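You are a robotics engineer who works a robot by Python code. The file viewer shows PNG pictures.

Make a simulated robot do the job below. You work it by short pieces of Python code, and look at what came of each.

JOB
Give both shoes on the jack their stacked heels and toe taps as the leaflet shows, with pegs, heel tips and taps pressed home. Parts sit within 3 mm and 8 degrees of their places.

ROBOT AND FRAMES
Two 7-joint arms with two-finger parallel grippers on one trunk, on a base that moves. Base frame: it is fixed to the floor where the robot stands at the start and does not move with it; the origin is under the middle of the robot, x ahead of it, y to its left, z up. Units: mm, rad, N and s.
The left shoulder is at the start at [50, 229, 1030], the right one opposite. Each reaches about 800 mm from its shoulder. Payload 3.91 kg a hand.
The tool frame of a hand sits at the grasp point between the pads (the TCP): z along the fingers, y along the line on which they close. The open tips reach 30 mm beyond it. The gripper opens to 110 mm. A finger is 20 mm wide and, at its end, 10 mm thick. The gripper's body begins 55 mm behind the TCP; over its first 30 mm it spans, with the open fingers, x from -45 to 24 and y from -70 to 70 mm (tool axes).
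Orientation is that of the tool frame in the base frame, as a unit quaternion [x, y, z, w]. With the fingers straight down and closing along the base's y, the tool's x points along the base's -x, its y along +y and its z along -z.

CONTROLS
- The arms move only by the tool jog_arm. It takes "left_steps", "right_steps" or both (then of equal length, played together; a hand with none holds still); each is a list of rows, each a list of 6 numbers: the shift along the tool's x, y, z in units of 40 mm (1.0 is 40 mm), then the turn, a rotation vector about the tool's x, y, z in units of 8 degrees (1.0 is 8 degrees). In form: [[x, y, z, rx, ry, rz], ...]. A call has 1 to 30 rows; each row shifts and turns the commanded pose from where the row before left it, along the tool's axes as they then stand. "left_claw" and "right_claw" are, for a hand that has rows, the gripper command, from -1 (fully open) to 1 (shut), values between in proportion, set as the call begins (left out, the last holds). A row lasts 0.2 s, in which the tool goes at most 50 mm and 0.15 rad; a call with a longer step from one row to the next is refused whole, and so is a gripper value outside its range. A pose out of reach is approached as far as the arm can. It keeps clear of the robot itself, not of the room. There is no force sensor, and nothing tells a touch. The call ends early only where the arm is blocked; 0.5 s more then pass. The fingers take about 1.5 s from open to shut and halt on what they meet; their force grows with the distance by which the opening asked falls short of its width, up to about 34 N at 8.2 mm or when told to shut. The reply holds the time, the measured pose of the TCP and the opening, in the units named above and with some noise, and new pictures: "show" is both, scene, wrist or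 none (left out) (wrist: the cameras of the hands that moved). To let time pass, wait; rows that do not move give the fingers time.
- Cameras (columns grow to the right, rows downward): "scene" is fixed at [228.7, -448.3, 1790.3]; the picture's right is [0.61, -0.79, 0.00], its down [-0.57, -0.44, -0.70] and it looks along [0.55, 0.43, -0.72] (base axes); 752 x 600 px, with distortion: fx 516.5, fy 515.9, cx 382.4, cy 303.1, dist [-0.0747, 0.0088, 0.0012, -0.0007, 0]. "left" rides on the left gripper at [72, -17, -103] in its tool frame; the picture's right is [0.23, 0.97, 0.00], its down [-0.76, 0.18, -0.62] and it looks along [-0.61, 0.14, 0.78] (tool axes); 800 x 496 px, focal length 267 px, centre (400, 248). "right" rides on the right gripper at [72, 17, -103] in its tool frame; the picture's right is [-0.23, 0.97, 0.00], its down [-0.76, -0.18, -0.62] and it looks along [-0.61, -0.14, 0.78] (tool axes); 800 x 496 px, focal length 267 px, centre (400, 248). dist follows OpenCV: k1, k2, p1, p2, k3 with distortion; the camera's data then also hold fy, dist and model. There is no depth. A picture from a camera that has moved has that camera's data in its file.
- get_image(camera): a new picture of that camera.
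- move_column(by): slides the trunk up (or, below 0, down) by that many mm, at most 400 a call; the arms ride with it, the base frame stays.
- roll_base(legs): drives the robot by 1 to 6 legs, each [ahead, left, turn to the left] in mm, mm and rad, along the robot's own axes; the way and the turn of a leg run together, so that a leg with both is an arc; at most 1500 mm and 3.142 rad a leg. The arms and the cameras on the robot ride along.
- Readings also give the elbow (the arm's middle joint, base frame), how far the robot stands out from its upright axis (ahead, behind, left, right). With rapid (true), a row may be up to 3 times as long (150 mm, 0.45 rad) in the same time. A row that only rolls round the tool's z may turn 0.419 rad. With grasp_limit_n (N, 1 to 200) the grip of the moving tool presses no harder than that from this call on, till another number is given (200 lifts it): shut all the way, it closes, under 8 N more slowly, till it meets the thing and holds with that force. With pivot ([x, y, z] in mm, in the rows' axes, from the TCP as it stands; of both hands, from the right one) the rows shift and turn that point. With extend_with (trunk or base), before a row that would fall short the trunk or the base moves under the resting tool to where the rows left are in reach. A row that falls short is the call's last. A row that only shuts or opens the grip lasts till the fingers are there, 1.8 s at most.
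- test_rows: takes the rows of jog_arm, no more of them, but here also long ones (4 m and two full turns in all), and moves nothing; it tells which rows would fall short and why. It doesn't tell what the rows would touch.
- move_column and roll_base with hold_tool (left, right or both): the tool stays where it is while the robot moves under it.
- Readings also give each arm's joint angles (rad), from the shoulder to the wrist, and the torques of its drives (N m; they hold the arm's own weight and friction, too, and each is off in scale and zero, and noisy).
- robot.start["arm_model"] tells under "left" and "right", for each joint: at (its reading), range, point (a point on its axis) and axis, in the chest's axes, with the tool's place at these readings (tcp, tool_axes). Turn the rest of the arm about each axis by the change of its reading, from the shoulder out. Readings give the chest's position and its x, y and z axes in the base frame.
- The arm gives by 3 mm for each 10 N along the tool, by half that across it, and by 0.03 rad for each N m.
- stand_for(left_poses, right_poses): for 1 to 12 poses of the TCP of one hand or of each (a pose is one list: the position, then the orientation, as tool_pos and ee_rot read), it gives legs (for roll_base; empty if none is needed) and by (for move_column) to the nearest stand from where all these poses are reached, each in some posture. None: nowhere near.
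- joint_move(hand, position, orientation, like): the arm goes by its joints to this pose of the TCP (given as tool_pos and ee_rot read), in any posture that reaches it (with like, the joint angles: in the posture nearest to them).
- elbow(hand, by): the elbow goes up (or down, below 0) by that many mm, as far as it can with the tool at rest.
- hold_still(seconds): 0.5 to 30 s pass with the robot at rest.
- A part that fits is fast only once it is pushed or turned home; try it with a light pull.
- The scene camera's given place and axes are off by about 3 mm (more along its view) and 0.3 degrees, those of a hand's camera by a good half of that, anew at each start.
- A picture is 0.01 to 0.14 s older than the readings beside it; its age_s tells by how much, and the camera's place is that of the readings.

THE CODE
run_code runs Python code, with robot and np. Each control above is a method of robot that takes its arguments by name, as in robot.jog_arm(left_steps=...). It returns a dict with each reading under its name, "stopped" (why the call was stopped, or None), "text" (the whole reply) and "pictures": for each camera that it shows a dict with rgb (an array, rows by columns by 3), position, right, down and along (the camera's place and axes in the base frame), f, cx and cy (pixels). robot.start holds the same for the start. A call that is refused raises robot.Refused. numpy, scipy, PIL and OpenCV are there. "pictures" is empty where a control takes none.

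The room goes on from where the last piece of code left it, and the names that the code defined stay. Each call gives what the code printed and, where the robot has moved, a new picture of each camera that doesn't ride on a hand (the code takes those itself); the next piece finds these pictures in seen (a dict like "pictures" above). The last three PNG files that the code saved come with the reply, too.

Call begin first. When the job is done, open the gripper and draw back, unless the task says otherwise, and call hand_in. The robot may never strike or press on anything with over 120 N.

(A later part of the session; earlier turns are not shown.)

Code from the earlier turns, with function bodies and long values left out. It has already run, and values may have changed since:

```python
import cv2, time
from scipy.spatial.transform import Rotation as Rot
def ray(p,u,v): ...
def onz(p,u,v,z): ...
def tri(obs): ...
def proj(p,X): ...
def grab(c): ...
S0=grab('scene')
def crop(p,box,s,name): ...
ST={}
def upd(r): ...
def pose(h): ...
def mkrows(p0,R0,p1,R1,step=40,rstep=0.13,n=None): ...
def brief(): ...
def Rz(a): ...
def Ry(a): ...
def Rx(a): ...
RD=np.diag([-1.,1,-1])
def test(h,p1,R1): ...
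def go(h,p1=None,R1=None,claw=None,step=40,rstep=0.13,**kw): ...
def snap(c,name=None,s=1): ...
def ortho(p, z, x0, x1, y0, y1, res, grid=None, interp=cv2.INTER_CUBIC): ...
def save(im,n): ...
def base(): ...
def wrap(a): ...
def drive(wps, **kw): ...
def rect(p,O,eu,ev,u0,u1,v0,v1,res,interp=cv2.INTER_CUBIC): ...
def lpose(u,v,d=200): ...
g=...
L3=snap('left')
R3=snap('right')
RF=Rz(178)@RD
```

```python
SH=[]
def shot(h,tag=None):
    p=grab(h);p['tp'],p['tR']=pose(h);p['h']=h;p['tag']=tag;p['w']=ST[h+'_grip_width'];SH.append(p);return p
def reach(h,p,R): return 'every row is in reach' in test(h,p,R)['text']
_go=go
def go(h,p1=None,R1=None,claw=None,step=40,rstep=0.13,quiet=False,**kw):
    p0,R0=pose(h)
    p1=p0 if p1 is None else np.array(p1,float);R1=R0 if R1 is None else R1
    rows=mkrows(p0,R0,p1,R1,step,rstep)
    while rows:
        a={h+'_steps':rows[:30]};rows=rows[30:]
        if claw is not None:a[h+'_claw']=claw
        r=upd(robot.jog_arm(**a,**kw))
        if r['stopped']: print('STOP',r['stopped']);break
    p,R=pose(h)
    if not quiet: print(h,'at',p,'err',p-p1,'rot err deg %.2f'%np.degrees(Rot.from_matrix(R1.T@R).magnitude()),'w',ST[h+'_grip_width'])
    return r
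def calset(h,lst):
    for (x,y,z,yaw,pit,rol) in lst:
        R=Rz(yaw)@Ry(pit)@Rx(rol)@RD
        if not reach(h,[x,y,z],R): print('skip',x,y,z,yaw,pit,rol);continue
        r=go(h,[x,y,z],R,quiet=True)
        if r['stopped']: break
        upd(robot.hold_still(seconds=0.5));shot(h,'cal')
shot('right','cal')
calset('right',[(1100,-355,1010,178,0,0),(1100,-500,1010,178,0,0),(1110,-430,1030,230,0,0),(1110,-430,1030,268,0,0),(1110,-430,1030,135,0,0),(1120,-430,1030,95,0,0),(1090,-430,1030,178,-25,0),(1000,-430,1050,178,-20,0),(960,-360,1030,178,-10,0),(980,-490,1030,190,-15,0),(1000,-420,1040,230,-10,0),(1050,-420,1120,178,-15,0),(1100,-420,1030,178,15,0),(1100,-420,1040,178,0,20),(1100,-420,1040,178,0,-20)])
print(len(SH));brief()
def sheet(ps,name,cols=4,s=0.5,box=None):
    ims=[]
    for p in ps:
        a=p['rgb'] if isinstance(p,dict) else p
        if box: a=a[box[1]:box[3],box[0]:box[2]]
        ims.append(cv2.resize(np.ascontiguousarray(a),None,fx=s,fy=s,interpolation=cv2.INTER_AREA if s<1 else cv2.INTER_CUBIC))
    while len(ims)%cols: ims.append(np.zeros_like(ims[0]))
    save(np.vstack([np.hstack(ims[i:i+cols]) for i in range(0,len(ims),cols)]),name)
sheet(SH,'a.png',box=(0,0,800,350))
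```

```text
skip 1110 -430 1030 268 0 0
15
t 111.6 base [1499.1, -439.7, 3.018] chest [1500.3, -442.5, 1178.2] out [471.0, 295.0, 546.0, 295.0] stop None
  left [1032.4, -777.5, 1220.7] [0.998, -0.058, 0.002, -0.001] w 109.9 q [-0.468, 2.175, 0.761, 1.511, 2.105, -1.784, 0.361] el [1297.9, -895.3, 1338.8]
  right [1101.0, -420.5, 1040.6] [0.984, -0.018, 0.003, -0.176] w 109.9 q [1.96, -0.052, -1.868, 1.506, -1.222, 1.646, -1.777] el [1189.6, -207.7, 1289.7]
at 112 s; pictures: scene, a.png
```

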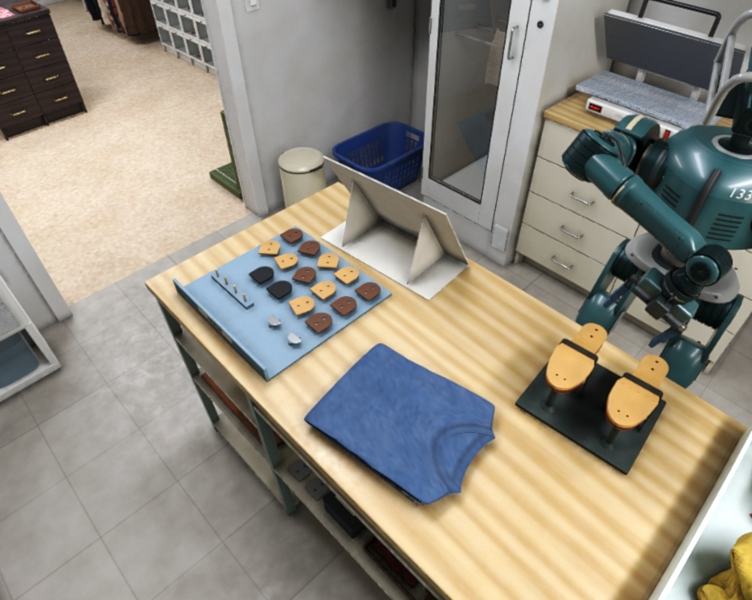

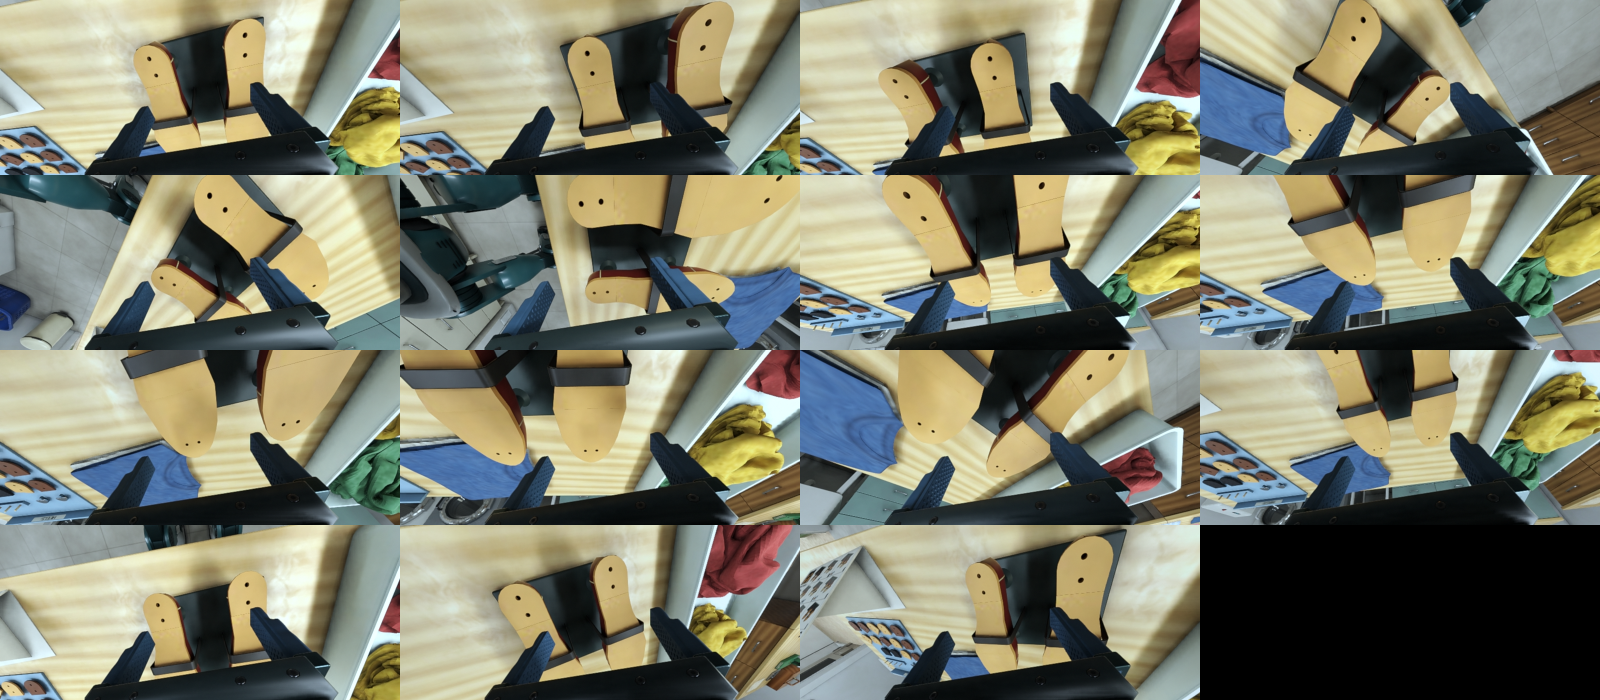

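```python
from scipy import ndimage as ndi
from scipy.optimize import least_squares
def blobs(p):
    a=p['rgb'].astype(float);r=a[...,0]
    bg=cv2.medianBlur(p['rgb'][...,0].copy(),31).astype(float)
    d=(bg-r)/np.maximum(bg,1);m=(d>0.22)&(bg>130)
    lab,n=ndi.label(m);out=[]
    for i,sl in enumerate(ndi.find_objects(lab)):
        k=lab[sl]==i+1;A=k.sum()
        if A<4 or A>400: continue
        y0,y1,x0,x1=sl[0].start-4,sl[0].stop+4,sl[1].start-4,sl[1].stop+4
        if y0<0 or x0<0 or y1>r.shape[0] or x1>r.shape[1]: continue
        K=lab[y0:y1,x0:x1]==i+1;K2=ndi.binary_dilation(K,iterations=2);ring=ndi.binary_dilation(K,iterations=4)&~K2
        c=a[y0:y1,x0:x1];rc=c[ring]
        if rc[:,0].std()>12 or np.median(rc[:,0]-rc[:,2])<55: continue
        b=np.median(rc[:,0]);dd=(b-c[...,0])/b
        w=np.clip((dd-0.08)/0.35,0,1)*K2
        yy,xx=np.mgrid[y0:y1,x0:x1];out.append(((w*xx).sum()/w.sum(),(w*yy).sum()/w.sum(),w.sum()))
    return np.array(out).reshape(-1,3)
for i in (7,8,9): print(i,blobs(SH[i]))
print(blobs(SH[0]),blobs(SH[1]))
```

```text
7 [[700.87 136.39  18.4 ]
 [477.54 168.09  18.96]
 [456.19 172.54  17.35]
 [328.27 199.66  12.11]
 [309.9  203.57  11.81]]
8 [[595.53 142.93  40.47]
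 [566.63 148.87  38.57]
 [397.37 183.89  25.59]
 [373.51 188.85  24.74]]
9 [[370.35 201.27  21.42]
 [393.14 200.48  20.28]
 [219.46 206.46  18.87]
 [195.51 207.36  19.57]
 [607.16 207.68   4.84]]
[[489.51  70.    86.46]
 [489.69 110.14  65.65]
 [297.98 117.31  64.42]
 [311.89 150.54  49.9 ]
 [689.95 275.79  10.11]
 [  7.01 281.16   5.87]] [[616.36  44.95 137.47]
 [605.2   95.34 101.4 ]
 [374.14 106.46  94.44]
 [384.29 146.5   72.43]
 [776.57 284.08  12.11]
 [ 17.11 294.18   7.51]
 [ 33.21 304.79   6.38]]
at 112 s; pictures: none, as the robot has not moved
```

```python
H={'Ah1':tri([(SH[0],297.98,117.31),(SH[1],374.14,106.46)])[0],'Ah2':tri([(SH[0],311.89,150.54),(SH[1],384.29,146.5)])[0],
'Bh1':tri([(SH[0],489.51,70),(SH[1],616.36,44.95)])[0],'Bh2':tri([(SH[0],489.69,110.14),(SH[1],605.2,95.34)])[0],
'At1':tri([(SH[8],373.51,188.85),(SH[9],195.51,207.36)])[0],'At2':tri([(SH[8],397.37,183.89),(SH[9],219.46,206.46)])[0],
'Bt1':tri([(SH[8],566.63,148.87),(SH[9],370.35,201.27)])[0],'Bt2':tri([(SH[8],595.53,142.93),(SH[9],393.14,200.48)])[0]}
for k in H: print(k,H[k])
def camR(p): 
    C=np.array([p['right'],p['down'],p['along']]).T;U,_,V=np.linalg.svd(C);return U@V
def match(p,H,tol=7):
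    B=blobs(p);o={}
    if len(B)==0: return o
    for k,X in H.items():
        uv=proj(p,X)[0];d=np.linalg.norm(B[:,:2]-uv,axis=1)
        if d.min()<tol:o[k]=B[d.argmin(),:2]
    return o
def bundle(shots,H,cams,fitf=False,sp=0.35,sr=0.0012):
    keys=list(H);obs=[(i,keys.index(k),uv) for i,p in enumerate(shots) for k,uv in p['obs'].items()]
    n=len(shots);nc=len(cams)
    def f(x):
        D=x[:9*nc].reshape(nc,9);P=x[9*nc:9*nc+3*len(keys)].reshape(-1,3);N=x[9*nc+3*len(keys):].reshape(n,6);res=[];cs=[]
        for i,p in enumerate(shots):
            d=D[cams.index(p['h'])];C=Rot.from_rotvec(N[i,3:]).as_matrix()@p['C0']
            cs.append((p['position']+N[i,:3]+C@d[:3],C@Rot.from_rotvec(d[3:6]).as_matrix(),d))
        for i,j,uv in obs:
            o,C,d=cs[i];q=C.T@(P[j]-o);res+=list(((267+d[6])*q[:2]/q[2]+[400+d[7],248+d[8]]-uv)/0.25)
        pr=np.array([2,2,2,.004,.004,.004,1 if fitf else .001,.6,.6])
        return np.concatenate([res,(N/[sp,sp,sp,sr,sr,sr]).ravel(),(D/pr).ravel()])
    for p in shots:p['C0']=camR(p)
    x0=np.concatenate([np.zeros(9*nc),np.array([H[k] for k in keys]).ravel(),np.zeros(6*n)])
    s=least_squares(f,x0,loss='soft_l1',f_scale=2,x_scale='jac');x=s.x;sd=np.sqrt(np.diag(np.linalg.inv(s.jac.T@s.jac)))
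    print('rms px',np.sqrt(np.mean(f(x)[:2*len(obs)]**2))*.25,len(obs))
    D=x[:9*nc].reshape(nc,9);P=x[9*nc:9*nc+3*len(keys)].reshape(-1,3);N=x[9*nc+3*len(keys):].reshape(n,6)
    for c in range(nc): print(cams[c],'t',D[c,:3],'+-',sd[9*c:9*c+3],'r deg',np.degrees(D[c,3:6]),'+-',np.degrees(sd[9*c+3:9*c+6]),'intr',D[c,6:])
    print('pose noise',N[:,:3].std(0),np.degrees(N[:,3:].std(0)))
    return dict(zip(cams,D)),dict(zip(keys,P)),N
for p in SH: p['obs']=match(p,H);
print([len(p['obs']) for p in SH])
DC,H1,N=bundle(SH,H,['right'])
for k in H1: print(k,H1[k])
print(np.c_[N[:,:3],np.degrees(N[:,3:])])
print(np.array([p['tR'].T@(p['position']-p['tp']) for p in SH]))
```

```text
Ah1 [1143.15 -348.71  916.06]
Ah2 [1116.68 -347.27  915.47]
Bh1 [1136.71 -493.8   918.87]
Bh2 [1110.62 -492.67  918.6 ]
At1 [ 938.05 -334.14  951.  ]
At2 [ 937.47 -352.64  951.33]
Bt1 [ 933.43 -470.08  953.3 ]
Bt2 [ 932.79 -488.01  953.59]
[4, 4, 4, 6, 5, 7, 6, 4, 4, 4, 6, 4, 4, 4, 4]
rms px 0.08788033238944057 70
right t [ 1.64 -1.81  2.62] +- [0.39 0.53 0.49] r deg [-0.12 -0.09  0.1 ] +- [0.1  0.09 0.09] intr [-0.   -0.32 -0.21]
pose noise [0.34 0.42 0.4 ] [0.06 0.04 0.04]
Ah1 [1142.12 -351.    916.35]
Ah2 [1116.1  -349.67  916.31]
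Bh1 [1134.95 -495.09  916.68]
Bh2 [1108.95 -493.83  916.64]
At1 [ 938.   -336.76  950.38]
At2 [ 937.16 -354.82  950.43]
Bt1 [ 931.7  -470.99  950.7 ]
Bt2 [ 930.76 -489.04  950.67]
[[ 0.16  0.08  0.44  0.01 -0.01 -0.04]
 [-0.73 -0.2   0.05 -0.02  0.08  0.  ]
 [ 0.01  0.14 -0.76 -0.04 -0.02  0.03]
 [ 0.28 -0.5  -0.73 -0.06 -0.06 -0.04]
 [-0.36 -0.1   0.29 -0.02  0.09 -0.05]
 [ 0.38 -0.46  0.08 -0.05 -0.07  0.05]
 [-0.19 -0.87 -0.04 -0.09  0.04  0.06]
 [ 0.03  0.64  0.07  0.08  0.   -0.05]
 [-0.7  -0.26 -0.8  -0.01  0.01 -0.01]
 [ 0.04  0.47 -0.02  0.08 -0.01 -0.  ]
 [ 0.45  0.18 -0.11  0.03 -0.03  0.03]
 [-0.02 -0.39  0.14 -0.08  0.02  0.04]
 [ 0.08  0.54  0.04  0.09 -0.01 -0.  ]
 [ 0.03  0.35  0.54  0.05  0.01  0.03]
 [ 0.21  0.23  0.3   0.05 -0.02 -0.03]]
[[  72.56   16.68 -101.44]
 [  74.26   15.06 -101.74]
 [  73.96   16.83 -103.54]
 [  74.06   15.91 -105.07]
 [  73.32   16.67 -102.66]
 [  70.81   18.47 -101.74]
 [  74.08   15.77 -104.2 ]
 [  73.51   17.   -102.91]
 [  73.23   16.76 -104.05]
 [  71.91   17.72 -102.26]
 [  73.66   16.74 -102.12]
 [  73.51   15.85 -102.68]
 [  72.9    17.31 -103.03]
 [  73.87   16.07 -101.94]
 [  72.7    17.72 -101.14]]
at 112 s; pictures: none, as the robot has not moved
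```

```python
def rel(a,l,z,yaw=0):
    x,y,h=base();c,s=np.cos(h),np.sin(h)
    return np.array([x+c*a-s*l,y+s*a+c*l,z]),Rz(np.degrees(h)+yaw)@RD
go('right',[1110,-420,1120],RF)
go('right',*rel(380,-260,1180))
go('left',[1100,-500,1120],RF)
n0=len(SH)
calset('left',[(1100,-420,1040,178,0,0),(1100,-355,1010,178,0,0),(1100,-500,1010,178,0,0),(1110,-430,1030,230,0,0),(1110,-430,1030,260,0,0),(1110,-430,1030,135,0,0),(1120,-430,1030,100,0,0),(1090,-430,1030,178,-25,0),(1000,-430,1050,178,-20,0),(980,-380,1030,165,-15,0),(970,-490,1030,178,-10,0),(1000,-420,1040,130,-10,0),(1050,-420,1120,178,-15,0),(1100,-420,1030,178,15,0),(1100,-420,1040,178,0,20),(1100,-420,1040,178,0,-20)])
for p in SH: p['obs']=match(p,H1)
print([len(p['obs']) for p in SH])
DC,H2,N=bundle(SH,H1,['right','left'])
for k in H2: print(k,H2[k])
brief()
```

```text
right at [1110.8 -418.1 1118.1] err [ 0.8  1.9 -1.9] rot err deg 0.13 w 109.9
right at [1156.6 -140.1 1180.9] err [ 1.38 -1.38  0.9 ] rot err deg 0.52 w 109.9
left at [1098.3 -503.1 1120.7] err [-1.7 -3.1  0.7] rot err deg 0.20 w 109.9
skip 1100 -420 1040 178 0 0
skip 1100 -355 1010 178 0 0
skip 1100 -500 1010 178 0 0
skip 1110 -430 1030 230 0 0
skip 1110 -430 1030 260 0 0
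skip 1110 -430 1030 135 0 0
skip 1120 -430 1030 100 0 0
skip 1090 -430 1030 178 -25 0
skip 1000 -430 1050 178 -20 0
skip 980 -380 1030 165 -15 0
skip 970 -490 1030 178 -10 0
skip 1000 -420 1040 130 -10 0
skip 1050 -420 1120 178 -15 0
skip 1100 -420 1030 178 15 0
skip 1100 -420 1040 178 0 20
skip 1100 -420 1040 178 0 -20
[4, 4, 4, 6, 5, 7, 4, 4, 4, 4, 6, 4, 4, 4, 4]
rms px 0.08928041364002279 68
right t [ 1.57 -1.56  2.65] +- [0.4  0.57 0.5 ] r deg [-0.09 -0.08  0.09] +- [0.1  0.09 0.09] intr [-0.   -0.43 -0.14]
left t [-0.  0. -0.] +- [2. 2. 2.] r deg [ 0.  0. -0.] +- [0.23 0.23 0.23] intr [-0.  0. -0.]
pose noise [0.33 0.42 0.41] [0.06 0.04 0.04]
Ah1 [1142.   -350.96  916.22]
Ah2 [1115.97 -349.64  916.17]
Bh1 [1134.9  -495.09  916.74]
Bh2 [1108.91 -493.84  916.67]
At1 [ 937.9  -336.8   950.41]
At2 [ 937.09 -354.86  950.49]
Bt1 [ 931.68 -471.03  950.79]
Bt2 [ 930.74 -489.09  950.74]
t 117.6 base [1499.1, -439.7, 3.018] chest [1500.8, -441.1, 1178.4] out [438.0, 295.0, 449.0, 546.0] stop None
  left [1098.3, -503.1, 1120.7] [1.0, -0.016, 0.0, -0.001] w 109.9 q [-0.932, 2.562, 1.251, 1.908, 2.086, -1.457, 1.304] el [1185.7, -787.5, 1336.0]
  right [1155.7, -140.3, 1180.5] [0.998, -0.058, -0.001, 0.003] w 109.9 q [2.162, 1.019, -1.649, 1.925, -1.121, 1.852, -2.185] el [1359.1, 61.2, 1279.1]
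at 118 s; pictures: scene
```

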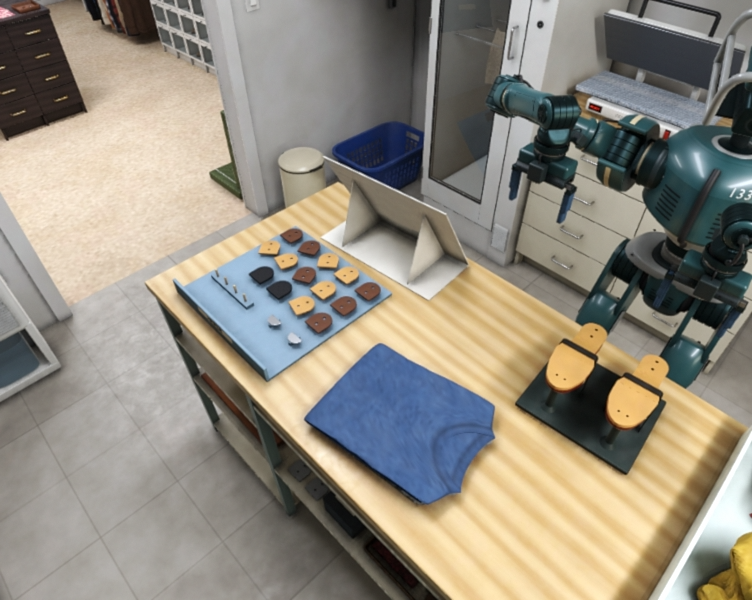

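```python
AM=robot.start['arm_model']
def fk(h,q,allp=False):
    m=AM[h];R=np.eye(3);t=np.zeros(3);pts=[]
    for i in range(7):
        a=np.array(m['axis'][i]);a/=np.linalg.norm(a);c=np.array(m['point'][i]);pts.append(R@c+t)
        Ri=Rot.from_rotvec(a*(q[i]-m['at'][i])).as_matrix()
        t=t+R@(c-Ri@c);R=R@Ri
    p=R@np.array(m['tcp'])+t;Rt=R@np.array(m['tool_axes']).T
    return (p,Rt,np.array(pts)) if allp else (p,Rt)
import itertools
qr=np.array([1.833,0.192,-1.702,1.684,-1.33,1.464,-1.766]);pr,Rr,Pr=fk('right',qr,True);print(pr,Pr[3])
for s in itertools.product([1,-1],repeat=4):
    q=qr.copy();q[[2,4,5,6]]*=s;p,R,P=fk('left',q,True)
    if np.linalg.norm(p-pr*[1,-1,1])<30: print(s,p,R.round(2).tolist(),Rr.round(2).tolist())
for h in('left','right'):
    p,R=fk(h,ST[h+'_joint angles']);A=np.array(ST['chest axes']).T;print(A@p+ST['chest position'],pose(h)[0])
```

```text
[ 401.34   26.33 -139.46] [ 348.21 -268.69   77.35]
(1, 1, 1, 1) [ 401.43  -26.26 -139.42] [[-1.0, 0.09, 0.01], [0.09, 1.0, -0.0], [-0.01, 0.0, -1.0]] [[-1.0, -0.09, 0.01], [-0.09, 1.0, 0.0], [-0.01, -0.0, -1.0]]
(1, 1, 1, -1) [ 401.46  -26.26 -139.42] [[0.95, 0.3, 0.01], [0.3, -0.95, -0.0], [0.01, 0.0, -1.0]] [[-1.0, -0.09, 0.01], [-0.09, 1.0, 0.0], [-0.01, -0.0, -1.0]]
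[1098.97 -501.73 1120.68] [1098.3 -503.1 1120.7]
[1155.66 -139.34 1180.04] [1155.7 -140.3 1180.5]
at 118 s; pictures: none, as the robot has not moved
```

```python
def quat(R): return [float(x) for x in Rot.from_matrix(R).as_quat()]
p,R=rel(400,260,1200)
go('left',p,R)
r=upd(robot.joint_move(hand='left',position=[float(x) for x in p],orientation=quat(R),like=[2.162,1.019,-1.649,1.925,-1.121,1.852,-2.185]));brief()
```

```text
left at [1073.9 -647.3 1199.8] err [ 1.3   4.14 -0.2 ] rot err deg 0.26 w 109.9
t 125.4 base [1499.1, -439.7, 3.018] chest [1500.7, -441.9, 1179.9] out [448.0, 295.0, 536.0, 547.0] stop None
  left [1071.9, -650.4, 1201.0] [0.998, -0.06, 0.0, -0.002] w 109.9 q [2.187, 0.958, -1.669, 1.803, -1.119, 1.878, -2.244] el [1236.2, -885.3, 1290.5]
  right [1155.4, -140.1, 1180.0] [0.998, -0.058, -0.001, 0.003] w 109.9 q [2.176, 1.021, -1.672, 1.93, -1.119, 1.84, -2.189] el [1363.2, 63.2, 1278.4]
at 125 s; pictures: scene
```

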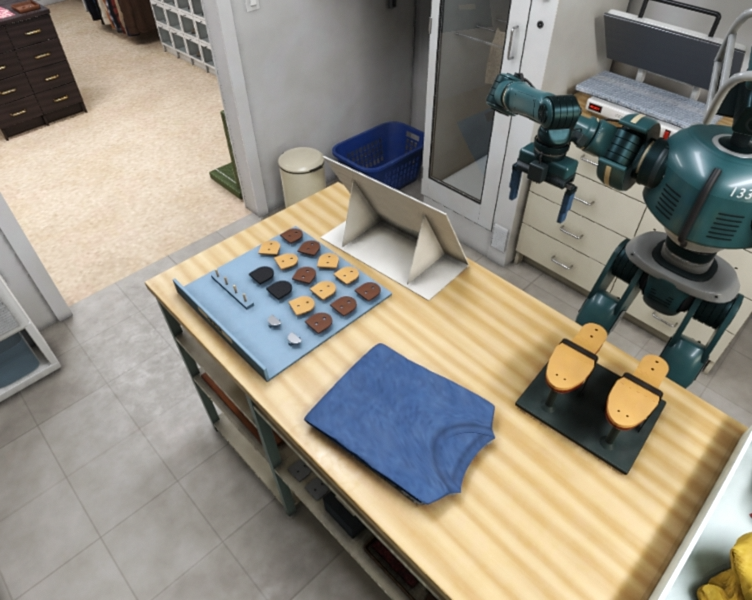

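```python
if ST['left_joint angles'][0]>1:
    go('left',[1100,-500,1120],RF)
    calset('left',[(1100,-420,1040,178,0,0),(1100,-355,1010,178,0,0),(1100,-500,1010,178,0,0),(1110,-430,1030,230,0,0),(1110,-430,1030,260,0,0),(1110,-430,1030,135,0,0),(1120,-430,1030,110,0,0),(1090,-430,1030,178,-25,0),(1000,-430,1050,178,-20,0),(980,-380,1030,165,-15,0),(970,-490,1030,178,-10,0),(1000,-420,1040,130,-10,0),(1050,-420,1120,178,-15,0),(1100,-420,1030,178,15,0),(1100,-420,1040,178,0,20),(1100,-420,1040,178,0,-20)])
    for p in SH: p['obs']=match(p,H1,9)
    print([len(p['obs']) for p in SH])
    DC,H2,N=bundle(SH,H1,['right','left'])
    for k in H2: print(k,H2[k])
    brief()
```

```text
left at [1100.9 -502.1 1117.6] err [ 0.9 -2.1 -2.4] rot err deg 0.35 w 109.9
[4, 4, 4, 6, 5, 7, 5, 4, 4, 4, 6, 4, 4, 4, 4, 4, 4, 4, 6, 7, 3, 6, 3, 3, 4, 4, 5, 4, 4, 4, 4]
rms px 0.08559411921047061 138
right t [ 2.35 -1.06  2.81] +- [0.34 0.43 0.37] r deg [-0.07 -0.03  0.11] +- [0.09 0.07 0.06] intr [-0.   -0.27 -0.28]
left t [ 0.64 -1.02 -1.14] +- [0.37 0.43 0.37] r deg [-0.12  0.18  0.05] +- [0.09 0.07 0.07] intr [-0.   -0.64 -0.4 ]
pose noise [0.41 0.51 0.39] [0.05 0.04 0.04]
Ah1 [1141.36 -351.88  916.65]
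Ah2 [1115.32 -350.59  916.7 ]
Bh1 [1134.26 -495.93  917.36]
Bh2 [1108.3  -494.66  917.31]
At1 [ 937.44 -337.82  950.95]
At2 [ 936.63 -355.86  951.04]
Bt1 [ 931.05 -471.83  951.15]
Bt2 [ 930.2  -489.83  951.2 ]
t 159.1 base [1499.1, -439.7, 3.018] chest [1502.6, -440.2, 1177.9] out [444.0, 295.0, 440.0, 547.0] stop None
  left [1100.7, -420.3, 1039.4] [0.985, -0.017, 0.006, -0.17] w 109.9 q [1.78, 0.572, -1.677, 1.957, -1.358, 1.171, -1.696] el [1144.3, -782.8, 1233.8]
  right [1155.2, -139.9, 1180.0] [0.998, -0.058, -0.001, 0.003] w 109.9 q [2.18, 1.018, -1.669, 1.925, -1.115, 1.843, -2.19] el [1359.1, 64.6, 1278.2]
at 159 s; pictures: scene
```

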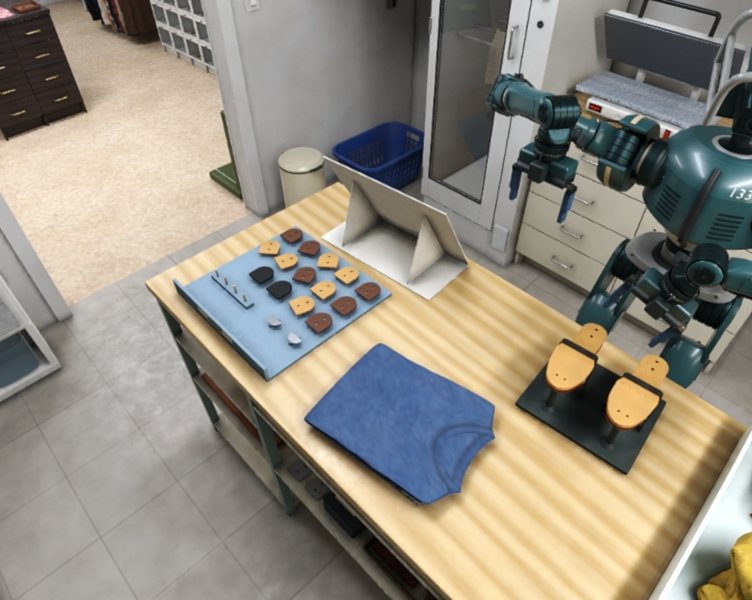

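```python
def cal(p):
    if p.get('caled') or 'dist' in p: return p
    d=DC[p['h']];C=camR(p);q=dict(p);q['position']=p['position']+C@d[:3];C2=C@Rot.from_rotvec(d[3:6]).as_matrix()
    q['right'],q['down'],q['along']=C2.T;q['cx']=400+d[7];q['cy']=248+d[8];q['caled']=True;q['raw']=(p['position'],C);return q
# nominal mount from all shots
for h in('left','right'):
    ps=[p for p in SH if p['h']==h]
    print(h,np.mean([p['tR'].T@(p['position']-p['tp']) for p in ps],0),np.std([p['tR'].T@(p['position']-p['tp']) for p in ps],0),np.round(Rot.from_matrix([p['tR'].T@camR(p) for p in ps]).mean().as_matrix(),4).tolist())
go('left',[1100,-500,1120],RF);go('left',*rel(380,200,1180))
go('right',*rel(380,-200,1180))
z6=[[0,0,0,0,0,0]]
upd(robot.jog_arm(left_steps=z6,right_steps=z6,left_claw=1,right_claw=1));upd(robot.hold_still(seconds=1));brief()
Lc=shot('left');Rc=shot('right');sheet([Lc,Rc],'a.png',cols=2,s=3,box=(270,130,530,330))
upd(robot.jog_arm(left_steps=z6,right_steps=z6,left_claw=0,right_claw=0))
PX=dict(d1=(292,235),d2=(309,248),t1=(328,261),t2=(347,275),d3=(368,291),t3=(269,248),t4=(286,261),d4=(304,275),t5=(323,290),d5=(344,305),k1=(262,274),k2=(279,289),t6=(302,305),d6=(319,322),tap1=(274,321),tap2=(294,339),peg1=(217,273),peg4=(244,297))
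for k,(u,v) in PX.items(): print(k,onz(S0,u,v,800))
```

```text
left [  71.93  -16.38 -103.35] [0.89 1.03 0.57] [[0.2269, -0.7617, -0.6068], [0.9739, 0.1777, 0.1412], [0.0003, -0.623, 0.7822]]
right [  73.22   16.71 -102.7 ] [0.9  0.86 1.08] [[-0.2272, -0.7615, -0.607], [0.9738, -0.1775, -0.1419], [0.0003, -0.6234, 0.7819]]
left at [1101.8 -500.4 1119.6] err [ 1.8 -0.4 -0.4] rot err deg 0.69 w 109.9
left at [1100.9 -592.7 1180.4] err [-0.49  0.48  0.4 ] rot err deg 0.16 w 109.9
right at [1147.4 -195.1 1179.8] err [-0.07  0.85 -0.2 ] rot err deg 0.43 w 109.9
t 164.7 base [1499.1, -439.7, 3.018] chest [1500.8, -440.2, 1180.1] out [426.0, 295.0, 512.0, 514.0] stop None
  left [1100.9, -592.6, 1180.5] [0.998, -0.058, 0.0, 0.001] w 0.0 q [2.119, 0.86, -1.597, 1.925, -1.094, 1.808, -2.023] el [1212.2, -862.1, 1293.8]
  right [1147.0, -196.0, 1180.6] [0.998, -0.063, 0.0, -0.003] w 0.0 q [2.154, 0.864, -1.644, 1.923, -1.087, 1.787, -2.039] el [1326.7, 34.1, 1297.1]
d1 [1046.34  540.92  800.  ]
d2 [1033.04  456.07  800.  ]
t1 [1024.07  371.43  800.  ]
t2 [1012.44  288.69  800.  ]
d3 [998.75 201.31 800.  ]
t3 [959.62 551.32 800.  ]
t4 [949.1  468.32 800.  ]
d4 [937.86 384.77 800.  ]
t5 [926.04 301.16 800.  ]
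d5 [918.16 218.24 800.  ]
k1 [867.61 482.35 800.  ]
k2 [854.5 399.7 800. ]
t6 [849.33 306.69 800.  ]
d6 [832.3  229.25 800.  ]
tap1 [762.97 323.85 800.  ]
tap2 [751.38 239.67 800.  ]
peg1 [791.26 588.18 800.  ]
peg4 [773.98 452.75 800.  ]
at 166 s; pictures: scene, a.png
```

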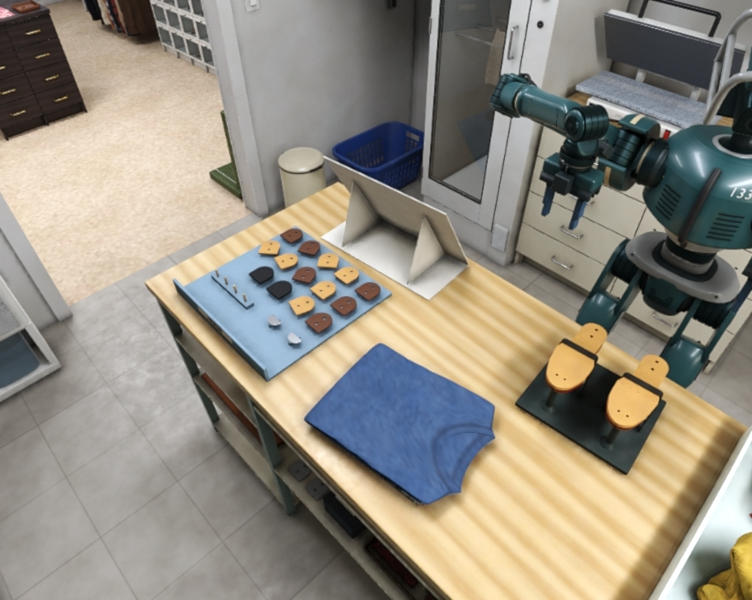

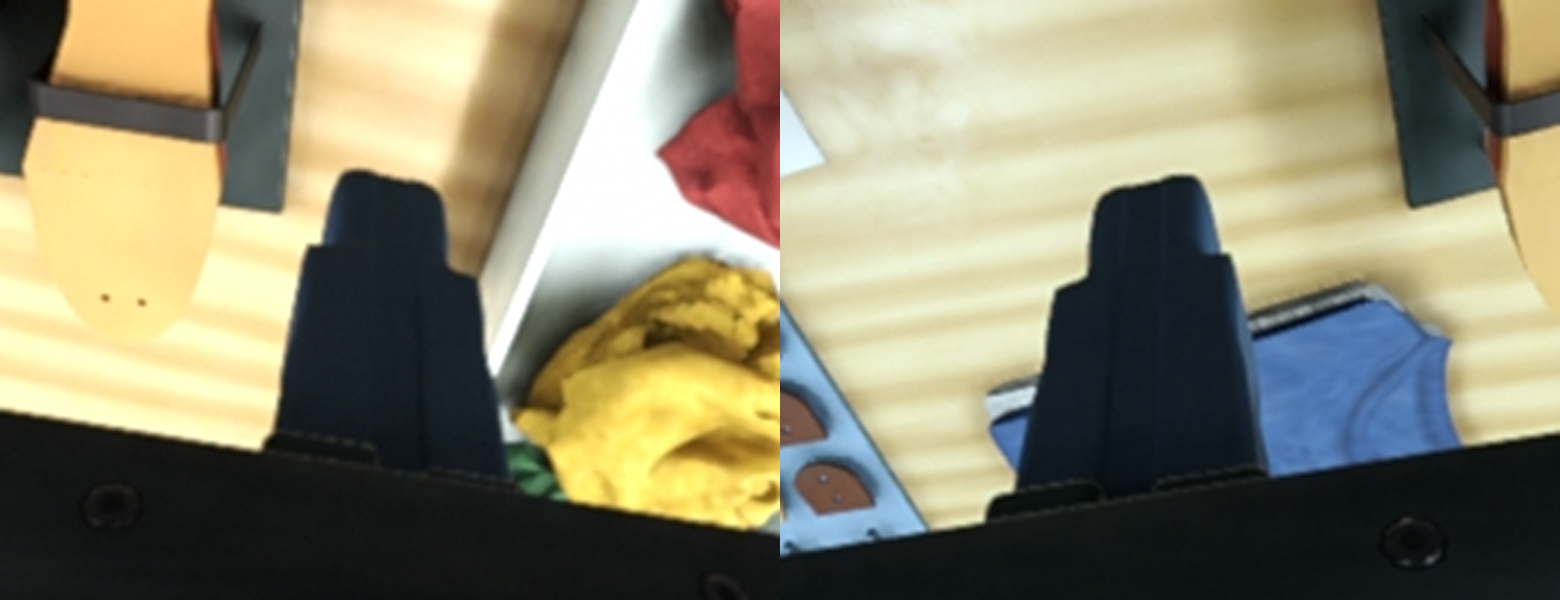

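```python
def to_near(y=330,x=None,head=-7.3):
    if x is None: x=648+0.128*(y-750)-262
    r=drive([(1700,-300,172.7),(1770,880,None),(1600,1010,None),(700,1110,None)])
    if r['stopped']: return r
    r=drive([(270,1080,-97.3),(None,None,head),(250,600,None),(x,y,None)]);return r
r=to_near();brief()
```

```text
base [ 702.4 1119.7] head 172.6 stop None
base [311.2 391.1] head -7.6 stop stopped in leg 5: the robot was blocked (the scanner: something stands in the base's way); the commanded pose is now the measured one
t 205.1 base [307.8, 388.9, -0.132] chest [311.2, 391.1, 1178.1] out [426.0, 295.0, 512.0, 514.0] stop stopped in leg 5: the robot was blocked (the scanner: something stands in the base's way); the commanded pose is now the measured one
  left [713.2, 536.6, 1180.2] [0.064, 0.998, 0.002, 0.0] w 55.1 q [2.119, 0.86, -1.597, 1.925, -1.094, 1.808, -2.023] el [602.2, 804.7, 1291.7]
  right [661.3, 140.2, 1179.4] [0.068, 0.998, -0.003, 0.0] w 55.3 q [2.154, 0.864, -1.644, 1.923, -1.087, 1.787, -2.039] el [479.2, -88.7, 1296.8]
at 205 s; pictures: scene
```

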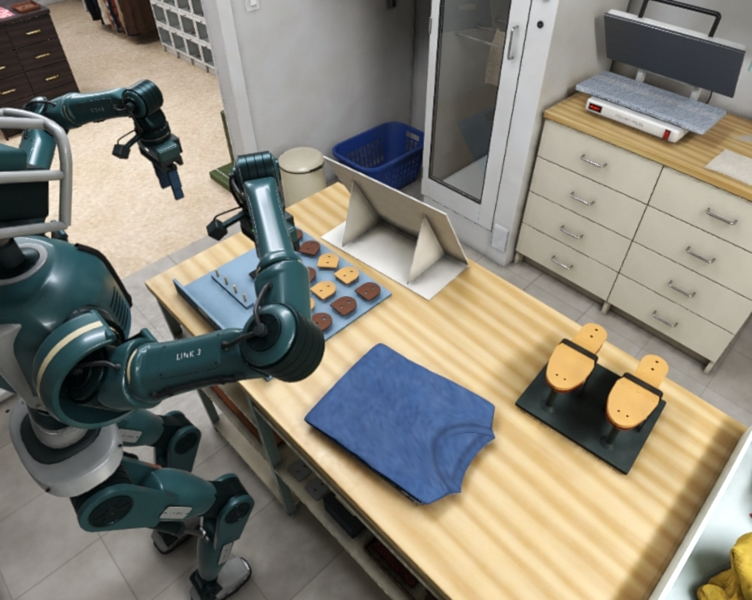

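```python
RN=Rz(-7.3)@RD
upd(robot.jog_arm(right_steps=z6,right_claw=-1))
go('right',[800,280,930],RN);M0=cal(shot('right','mat'));save(cv2.resize(M0['rgb'][:400],None,fx=2,fy=2,interpolation=cv2.INTER_CUBIC),'a.png')
go('right',[800,420,930],RN);M1=cal(shot('right','mat'));save(cv2.resize(M1['rgb'][:400],None,fx=2,fy=2,interpolation=cv2.INTER_CUBIC),'b.png')
brief()
```

```text
right at [800.2 279.  930.9] err [ 0.2 -1.   0.9] rot err deg 0.17 w 109.6
right at [802.1 421.  930.3] err [2.1 1.  0.3] rot err deg 0.30 w 109.6
t 210.1 base [307.8, 388.9, -0.132] chest [310.9, 390.1, 1182.0] out [527.0, 295.0, 512.0, 295.0] stop None
  left [713.2, 536.3, 1180.3] [0.064, 0.998, 0.002, 0.0] w 55.1 q [2.114, 0.864, -1.6, 1.93, -1.098, 1.803, -2.021] el [603.6, 806.2, 1295.9]
  right [802.1, 421.0, 930.3] [0.065, 0.998, -0.001, 0.002] w 109.6 q [1.574, -0.124, -1.805, 1.084, -1.461, 1.365, -1.946] el [638.9, 172.3, 1178.8]
at 210 s; pictures: scene, a.png, b.png
```

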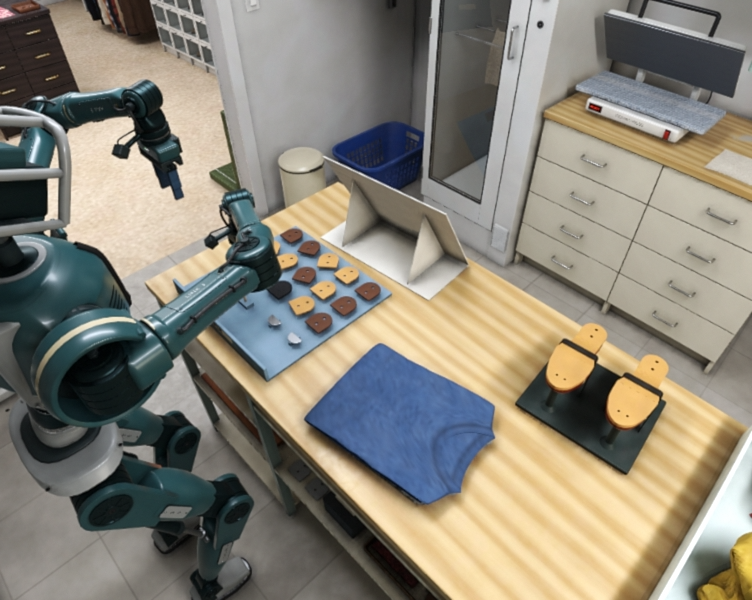

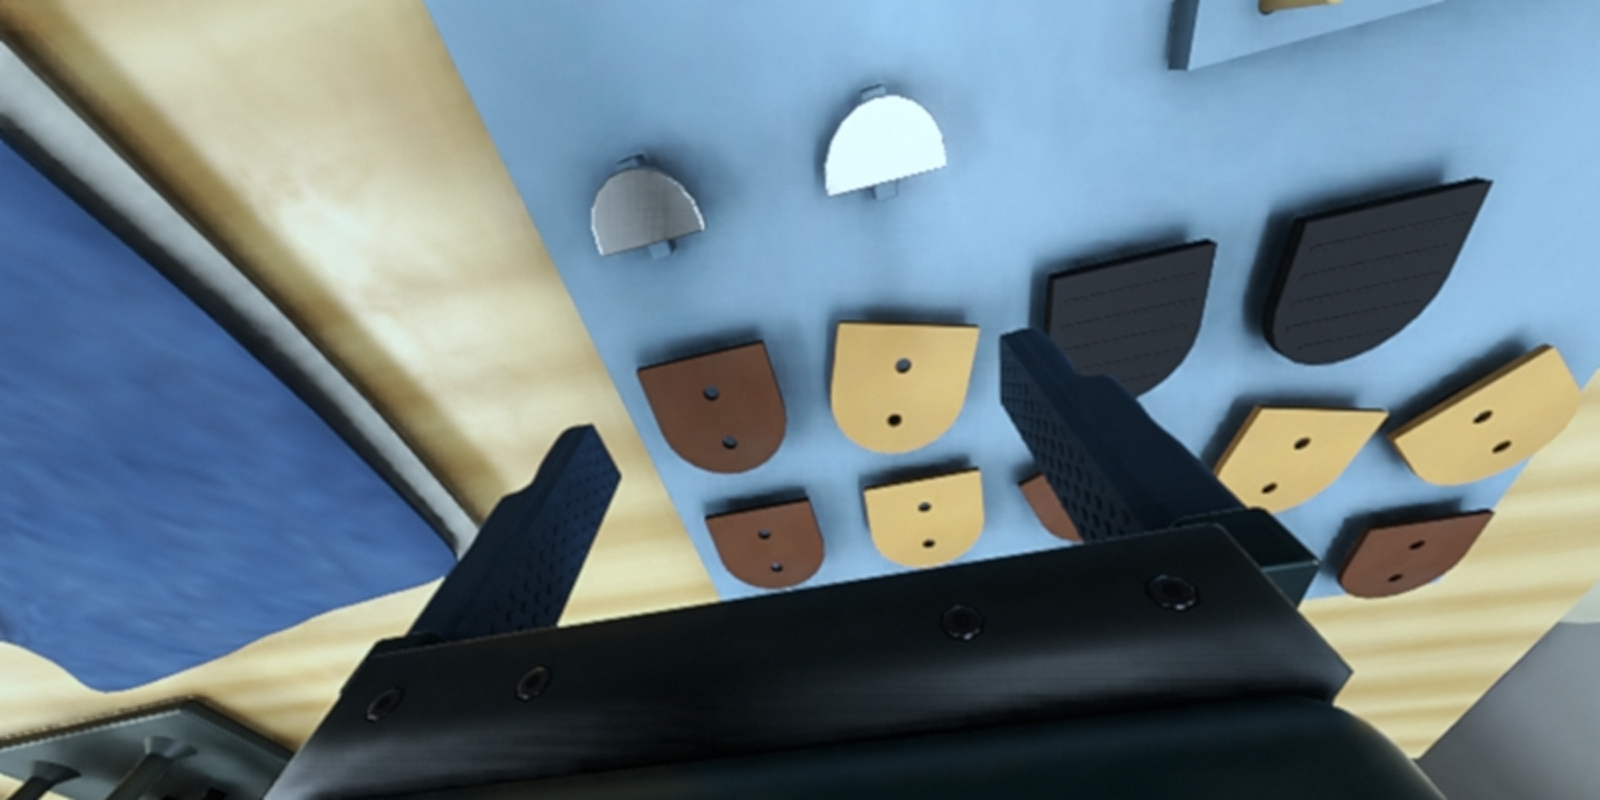

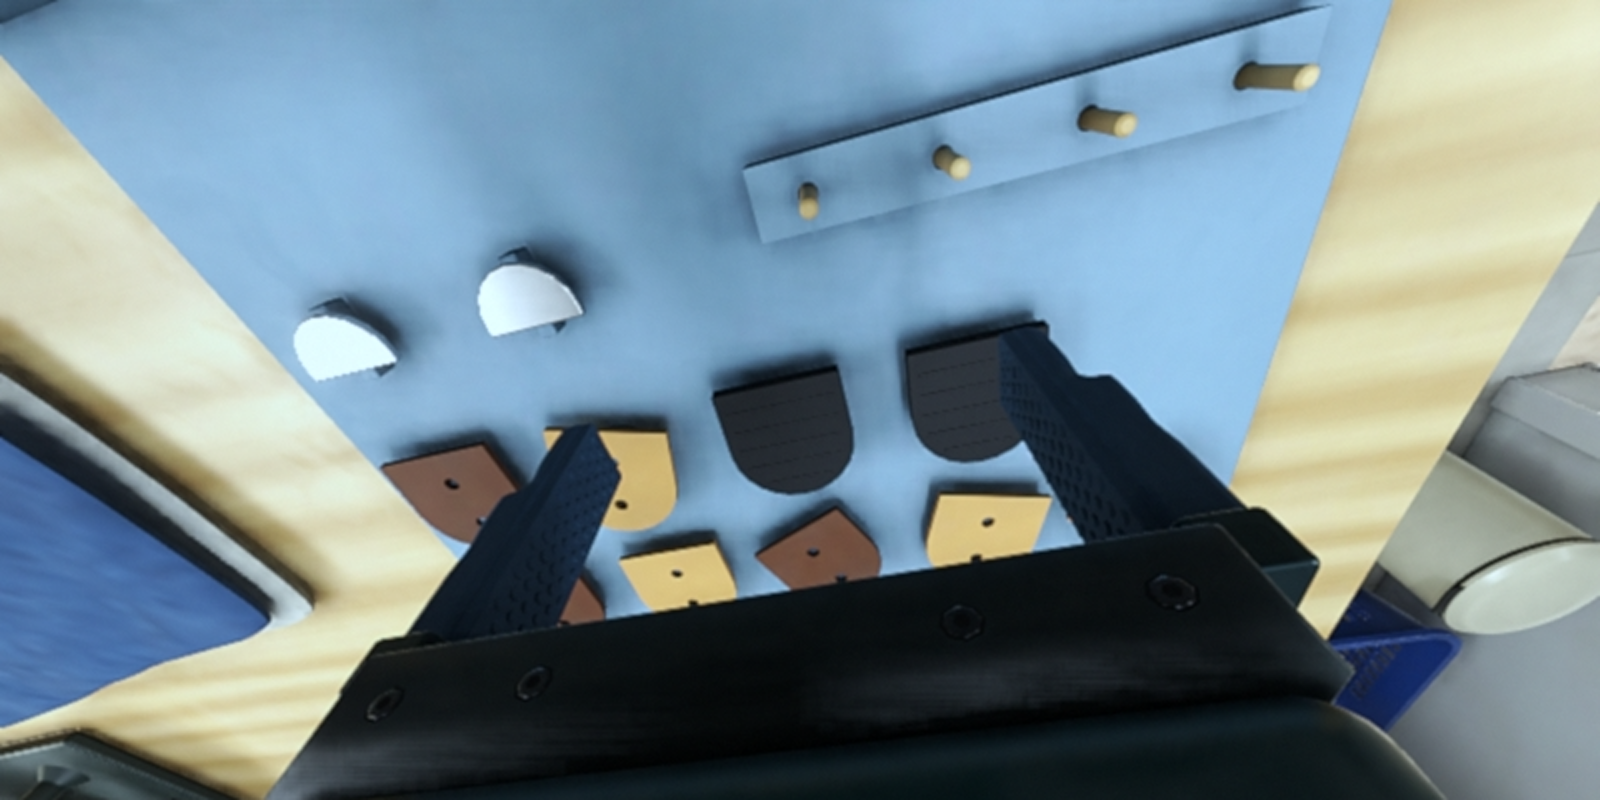

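```python
def t2(*a): 
    X,e=tri([(p,u/2-.25,v/2-.25) for p,u,v in a]);return X,e
print('tap1 corner',t2((M0,829,196),(M1,492,336)),t2((M0,946,164),(M1,582,313)))
print('tap2 corner',t2((M0,601,255),(M1,315,381)),t2((M0,704,230),(M1,397,363)))
print('d6 hole',t2((M0,711,393),(M1,451,484)))
print('t6 hole',t2((M0,894,420),(M1,621,505)))
print('t5 hole',t2((M0,924,507),(M1,677,573)))
print('k2 corner',t2((M0,1216,243),(M1,837,369)))
print('holder corner',t2((M0,1188,70),(M1,763,243)))
print('peg base',t2((M0,1266,6),(M1,808,192)))
go('right',[760,200,900],Rz(-7.3+45)@Ry(-35)@RD)
go('right',[735,205,850],Rz(-7.3+45)@Ry(-50)@RD);M2=cal(shot('right','mat'));save(cv2.resize(M2['rgb'][:330,100:700],None,fx=2.6,fy=2.6,interpolation=cv2.INTER_CUBIC),'a.png')
brief()
```

```text
tap1 corner (array([768.69, 305.41, 824.14]), [0.52, 0.52]) (array([773.42, 344.76, 824.96]), [0.57, 0.57])
tap2 corner (array([757.89, 220.08, 822.12]), [0.93, 0.93]) (array([763.76, 259.91, 822.94]), [1.02, 1.02])
d6 hole (array([823.05, 232.28, 821.19]), [0.28, 0.28])
t6 hole (array([863.51, 304.05, 822.75]), [0.16, 0.16])
t5 hole (array([918.5 , 305.55, 822.38]), [0.25, 0.25])
k2 corner (array([830.19, 429.5 , 827.09]), [0.12, 0.12])
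holder corner (array([775.66, 419.47, 822.19]), [0.6, 0.6])
peg base (array([767.17, 440.19, 821.02]), [0.16, 0.16])
right at [758.9 199.9 897.1] err [-1.1 -0.1 -2.9] rot err deg 0.31 w 109.6
right at [736.2 207.5 852.2] err [1.2 2.5 2.2] rot err deg 0.31 w 109.6
t 213.3 base [307.8, 388.8, -0.132] chest [310.9, 390.6, 1185.5] out [512.0, 295.0, 513.0, 540.0] stop None
  left [713.2, 536.6, 1180.3] [0.064, 0.998, 0.001, 0.0] w 55.1 q [2.11, 0.867, -1.602, 1.937, -1.103, 1.796, -2.019] el [604.8, 807.7, 1296.4]
  right [736.2, 207.5, 852.2] [-0.292, 0.857, 0.138, 0.402] w 109.6 q [1.119, 0.974, -1.784, 2.009, -2.82, 0.433, -2.203] el [467.3, -109.9, 1100.3]
at 213 s; pictures: scene, a.png
```

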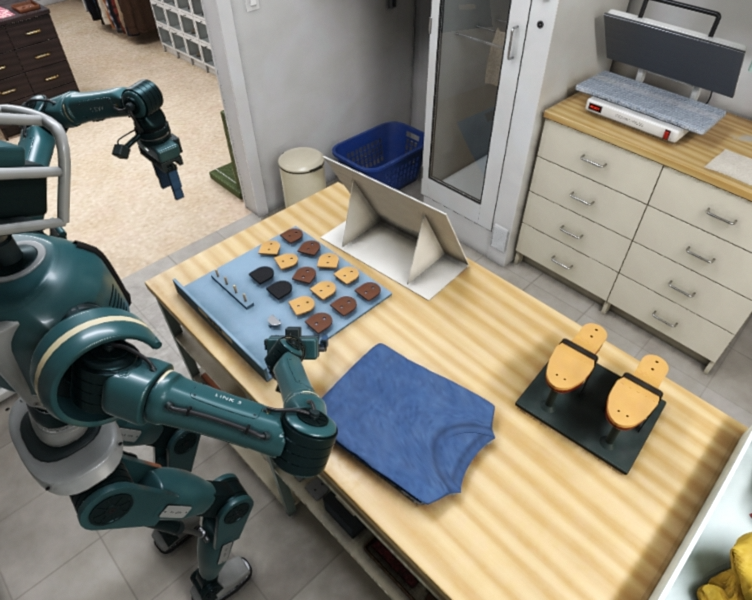

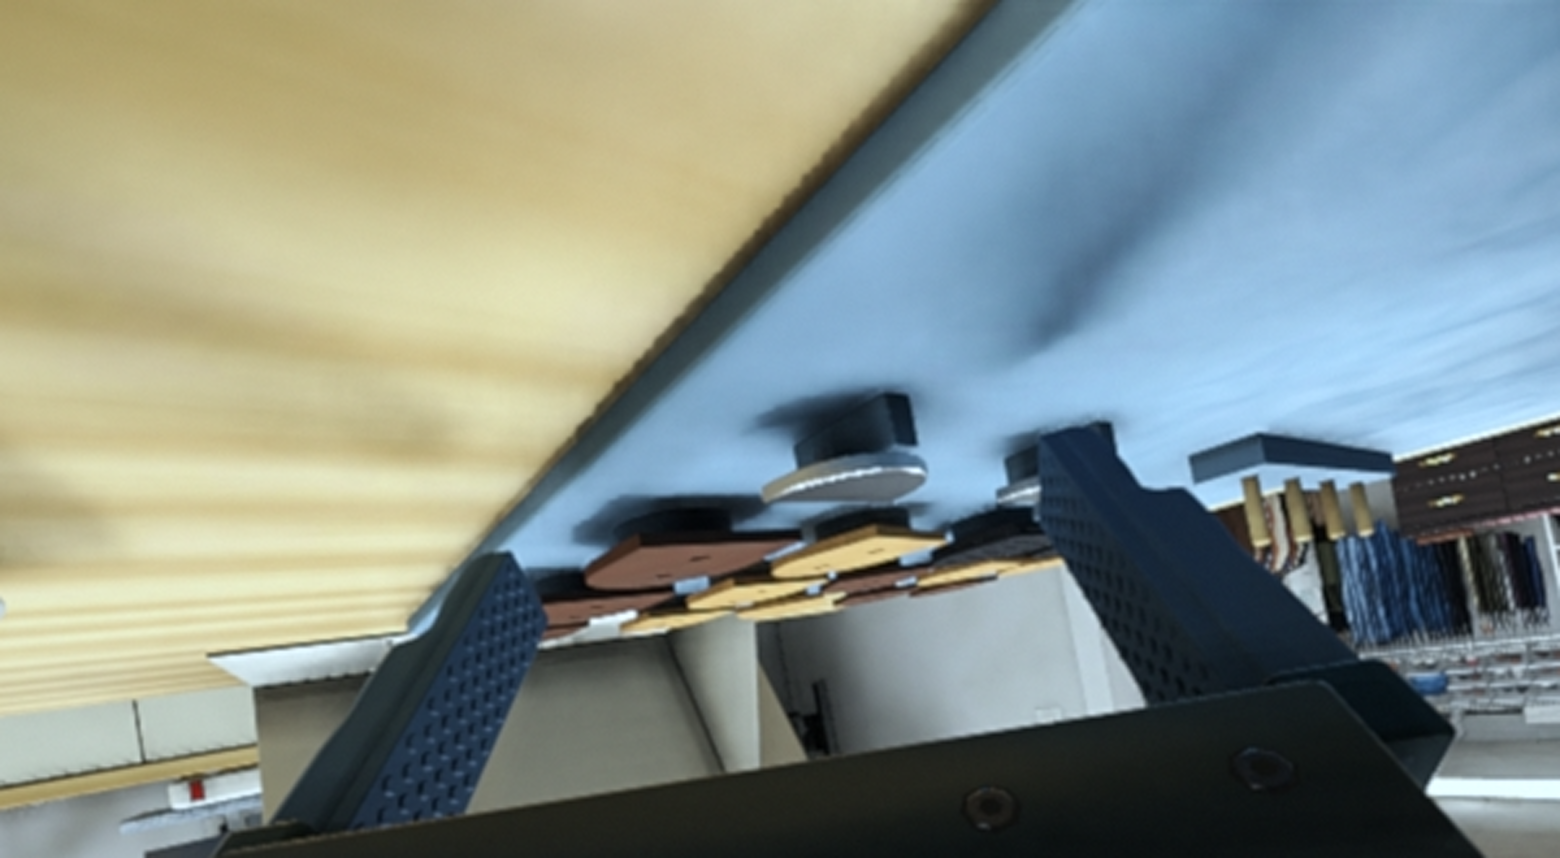

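```python
go('right',[735,205,900]);go('right',[790,260,900],RN)
def zoom(p,box,s,name=None,gam=1.0,flip=False):
    a=p['rgb'][box[1]:box[3],box[0]:box[2]].astype(float);a=(255*(a/255)**gam).astype(np.uint8)
    a=cv2.resize(a,None,fx=s,fy=s,interpolation=cv2.INTER_CUBIC)
    if flip:a=a[::-1,::-1]
    if name: save(np.ascontiguousarray(a),name)
    return a
zoom(M2,(370,135,490,210),10,'a.png',0.5,True)
M3=cal(shot('right','mat'))
save(np.hstack([ortho(M,824,720,790,200,360,0.2,20) for M in (M3,)]),'b.png')
save(np.vstack([ortho(M,824,720,790,200,360,0.2,20) for M in (M0,M1,M3)]),'b.png')
```

```text
right at [734.  202.1 900.7] err [-1.  -2.9  0.7] rot err deg 0.15 w 109.6
right at [789.9 262.  898.5] err [-0.1  2.  -1.5] rot err deg 0.26 w 109.6
at 216 s; pictures: scene, a.png, b.png
```

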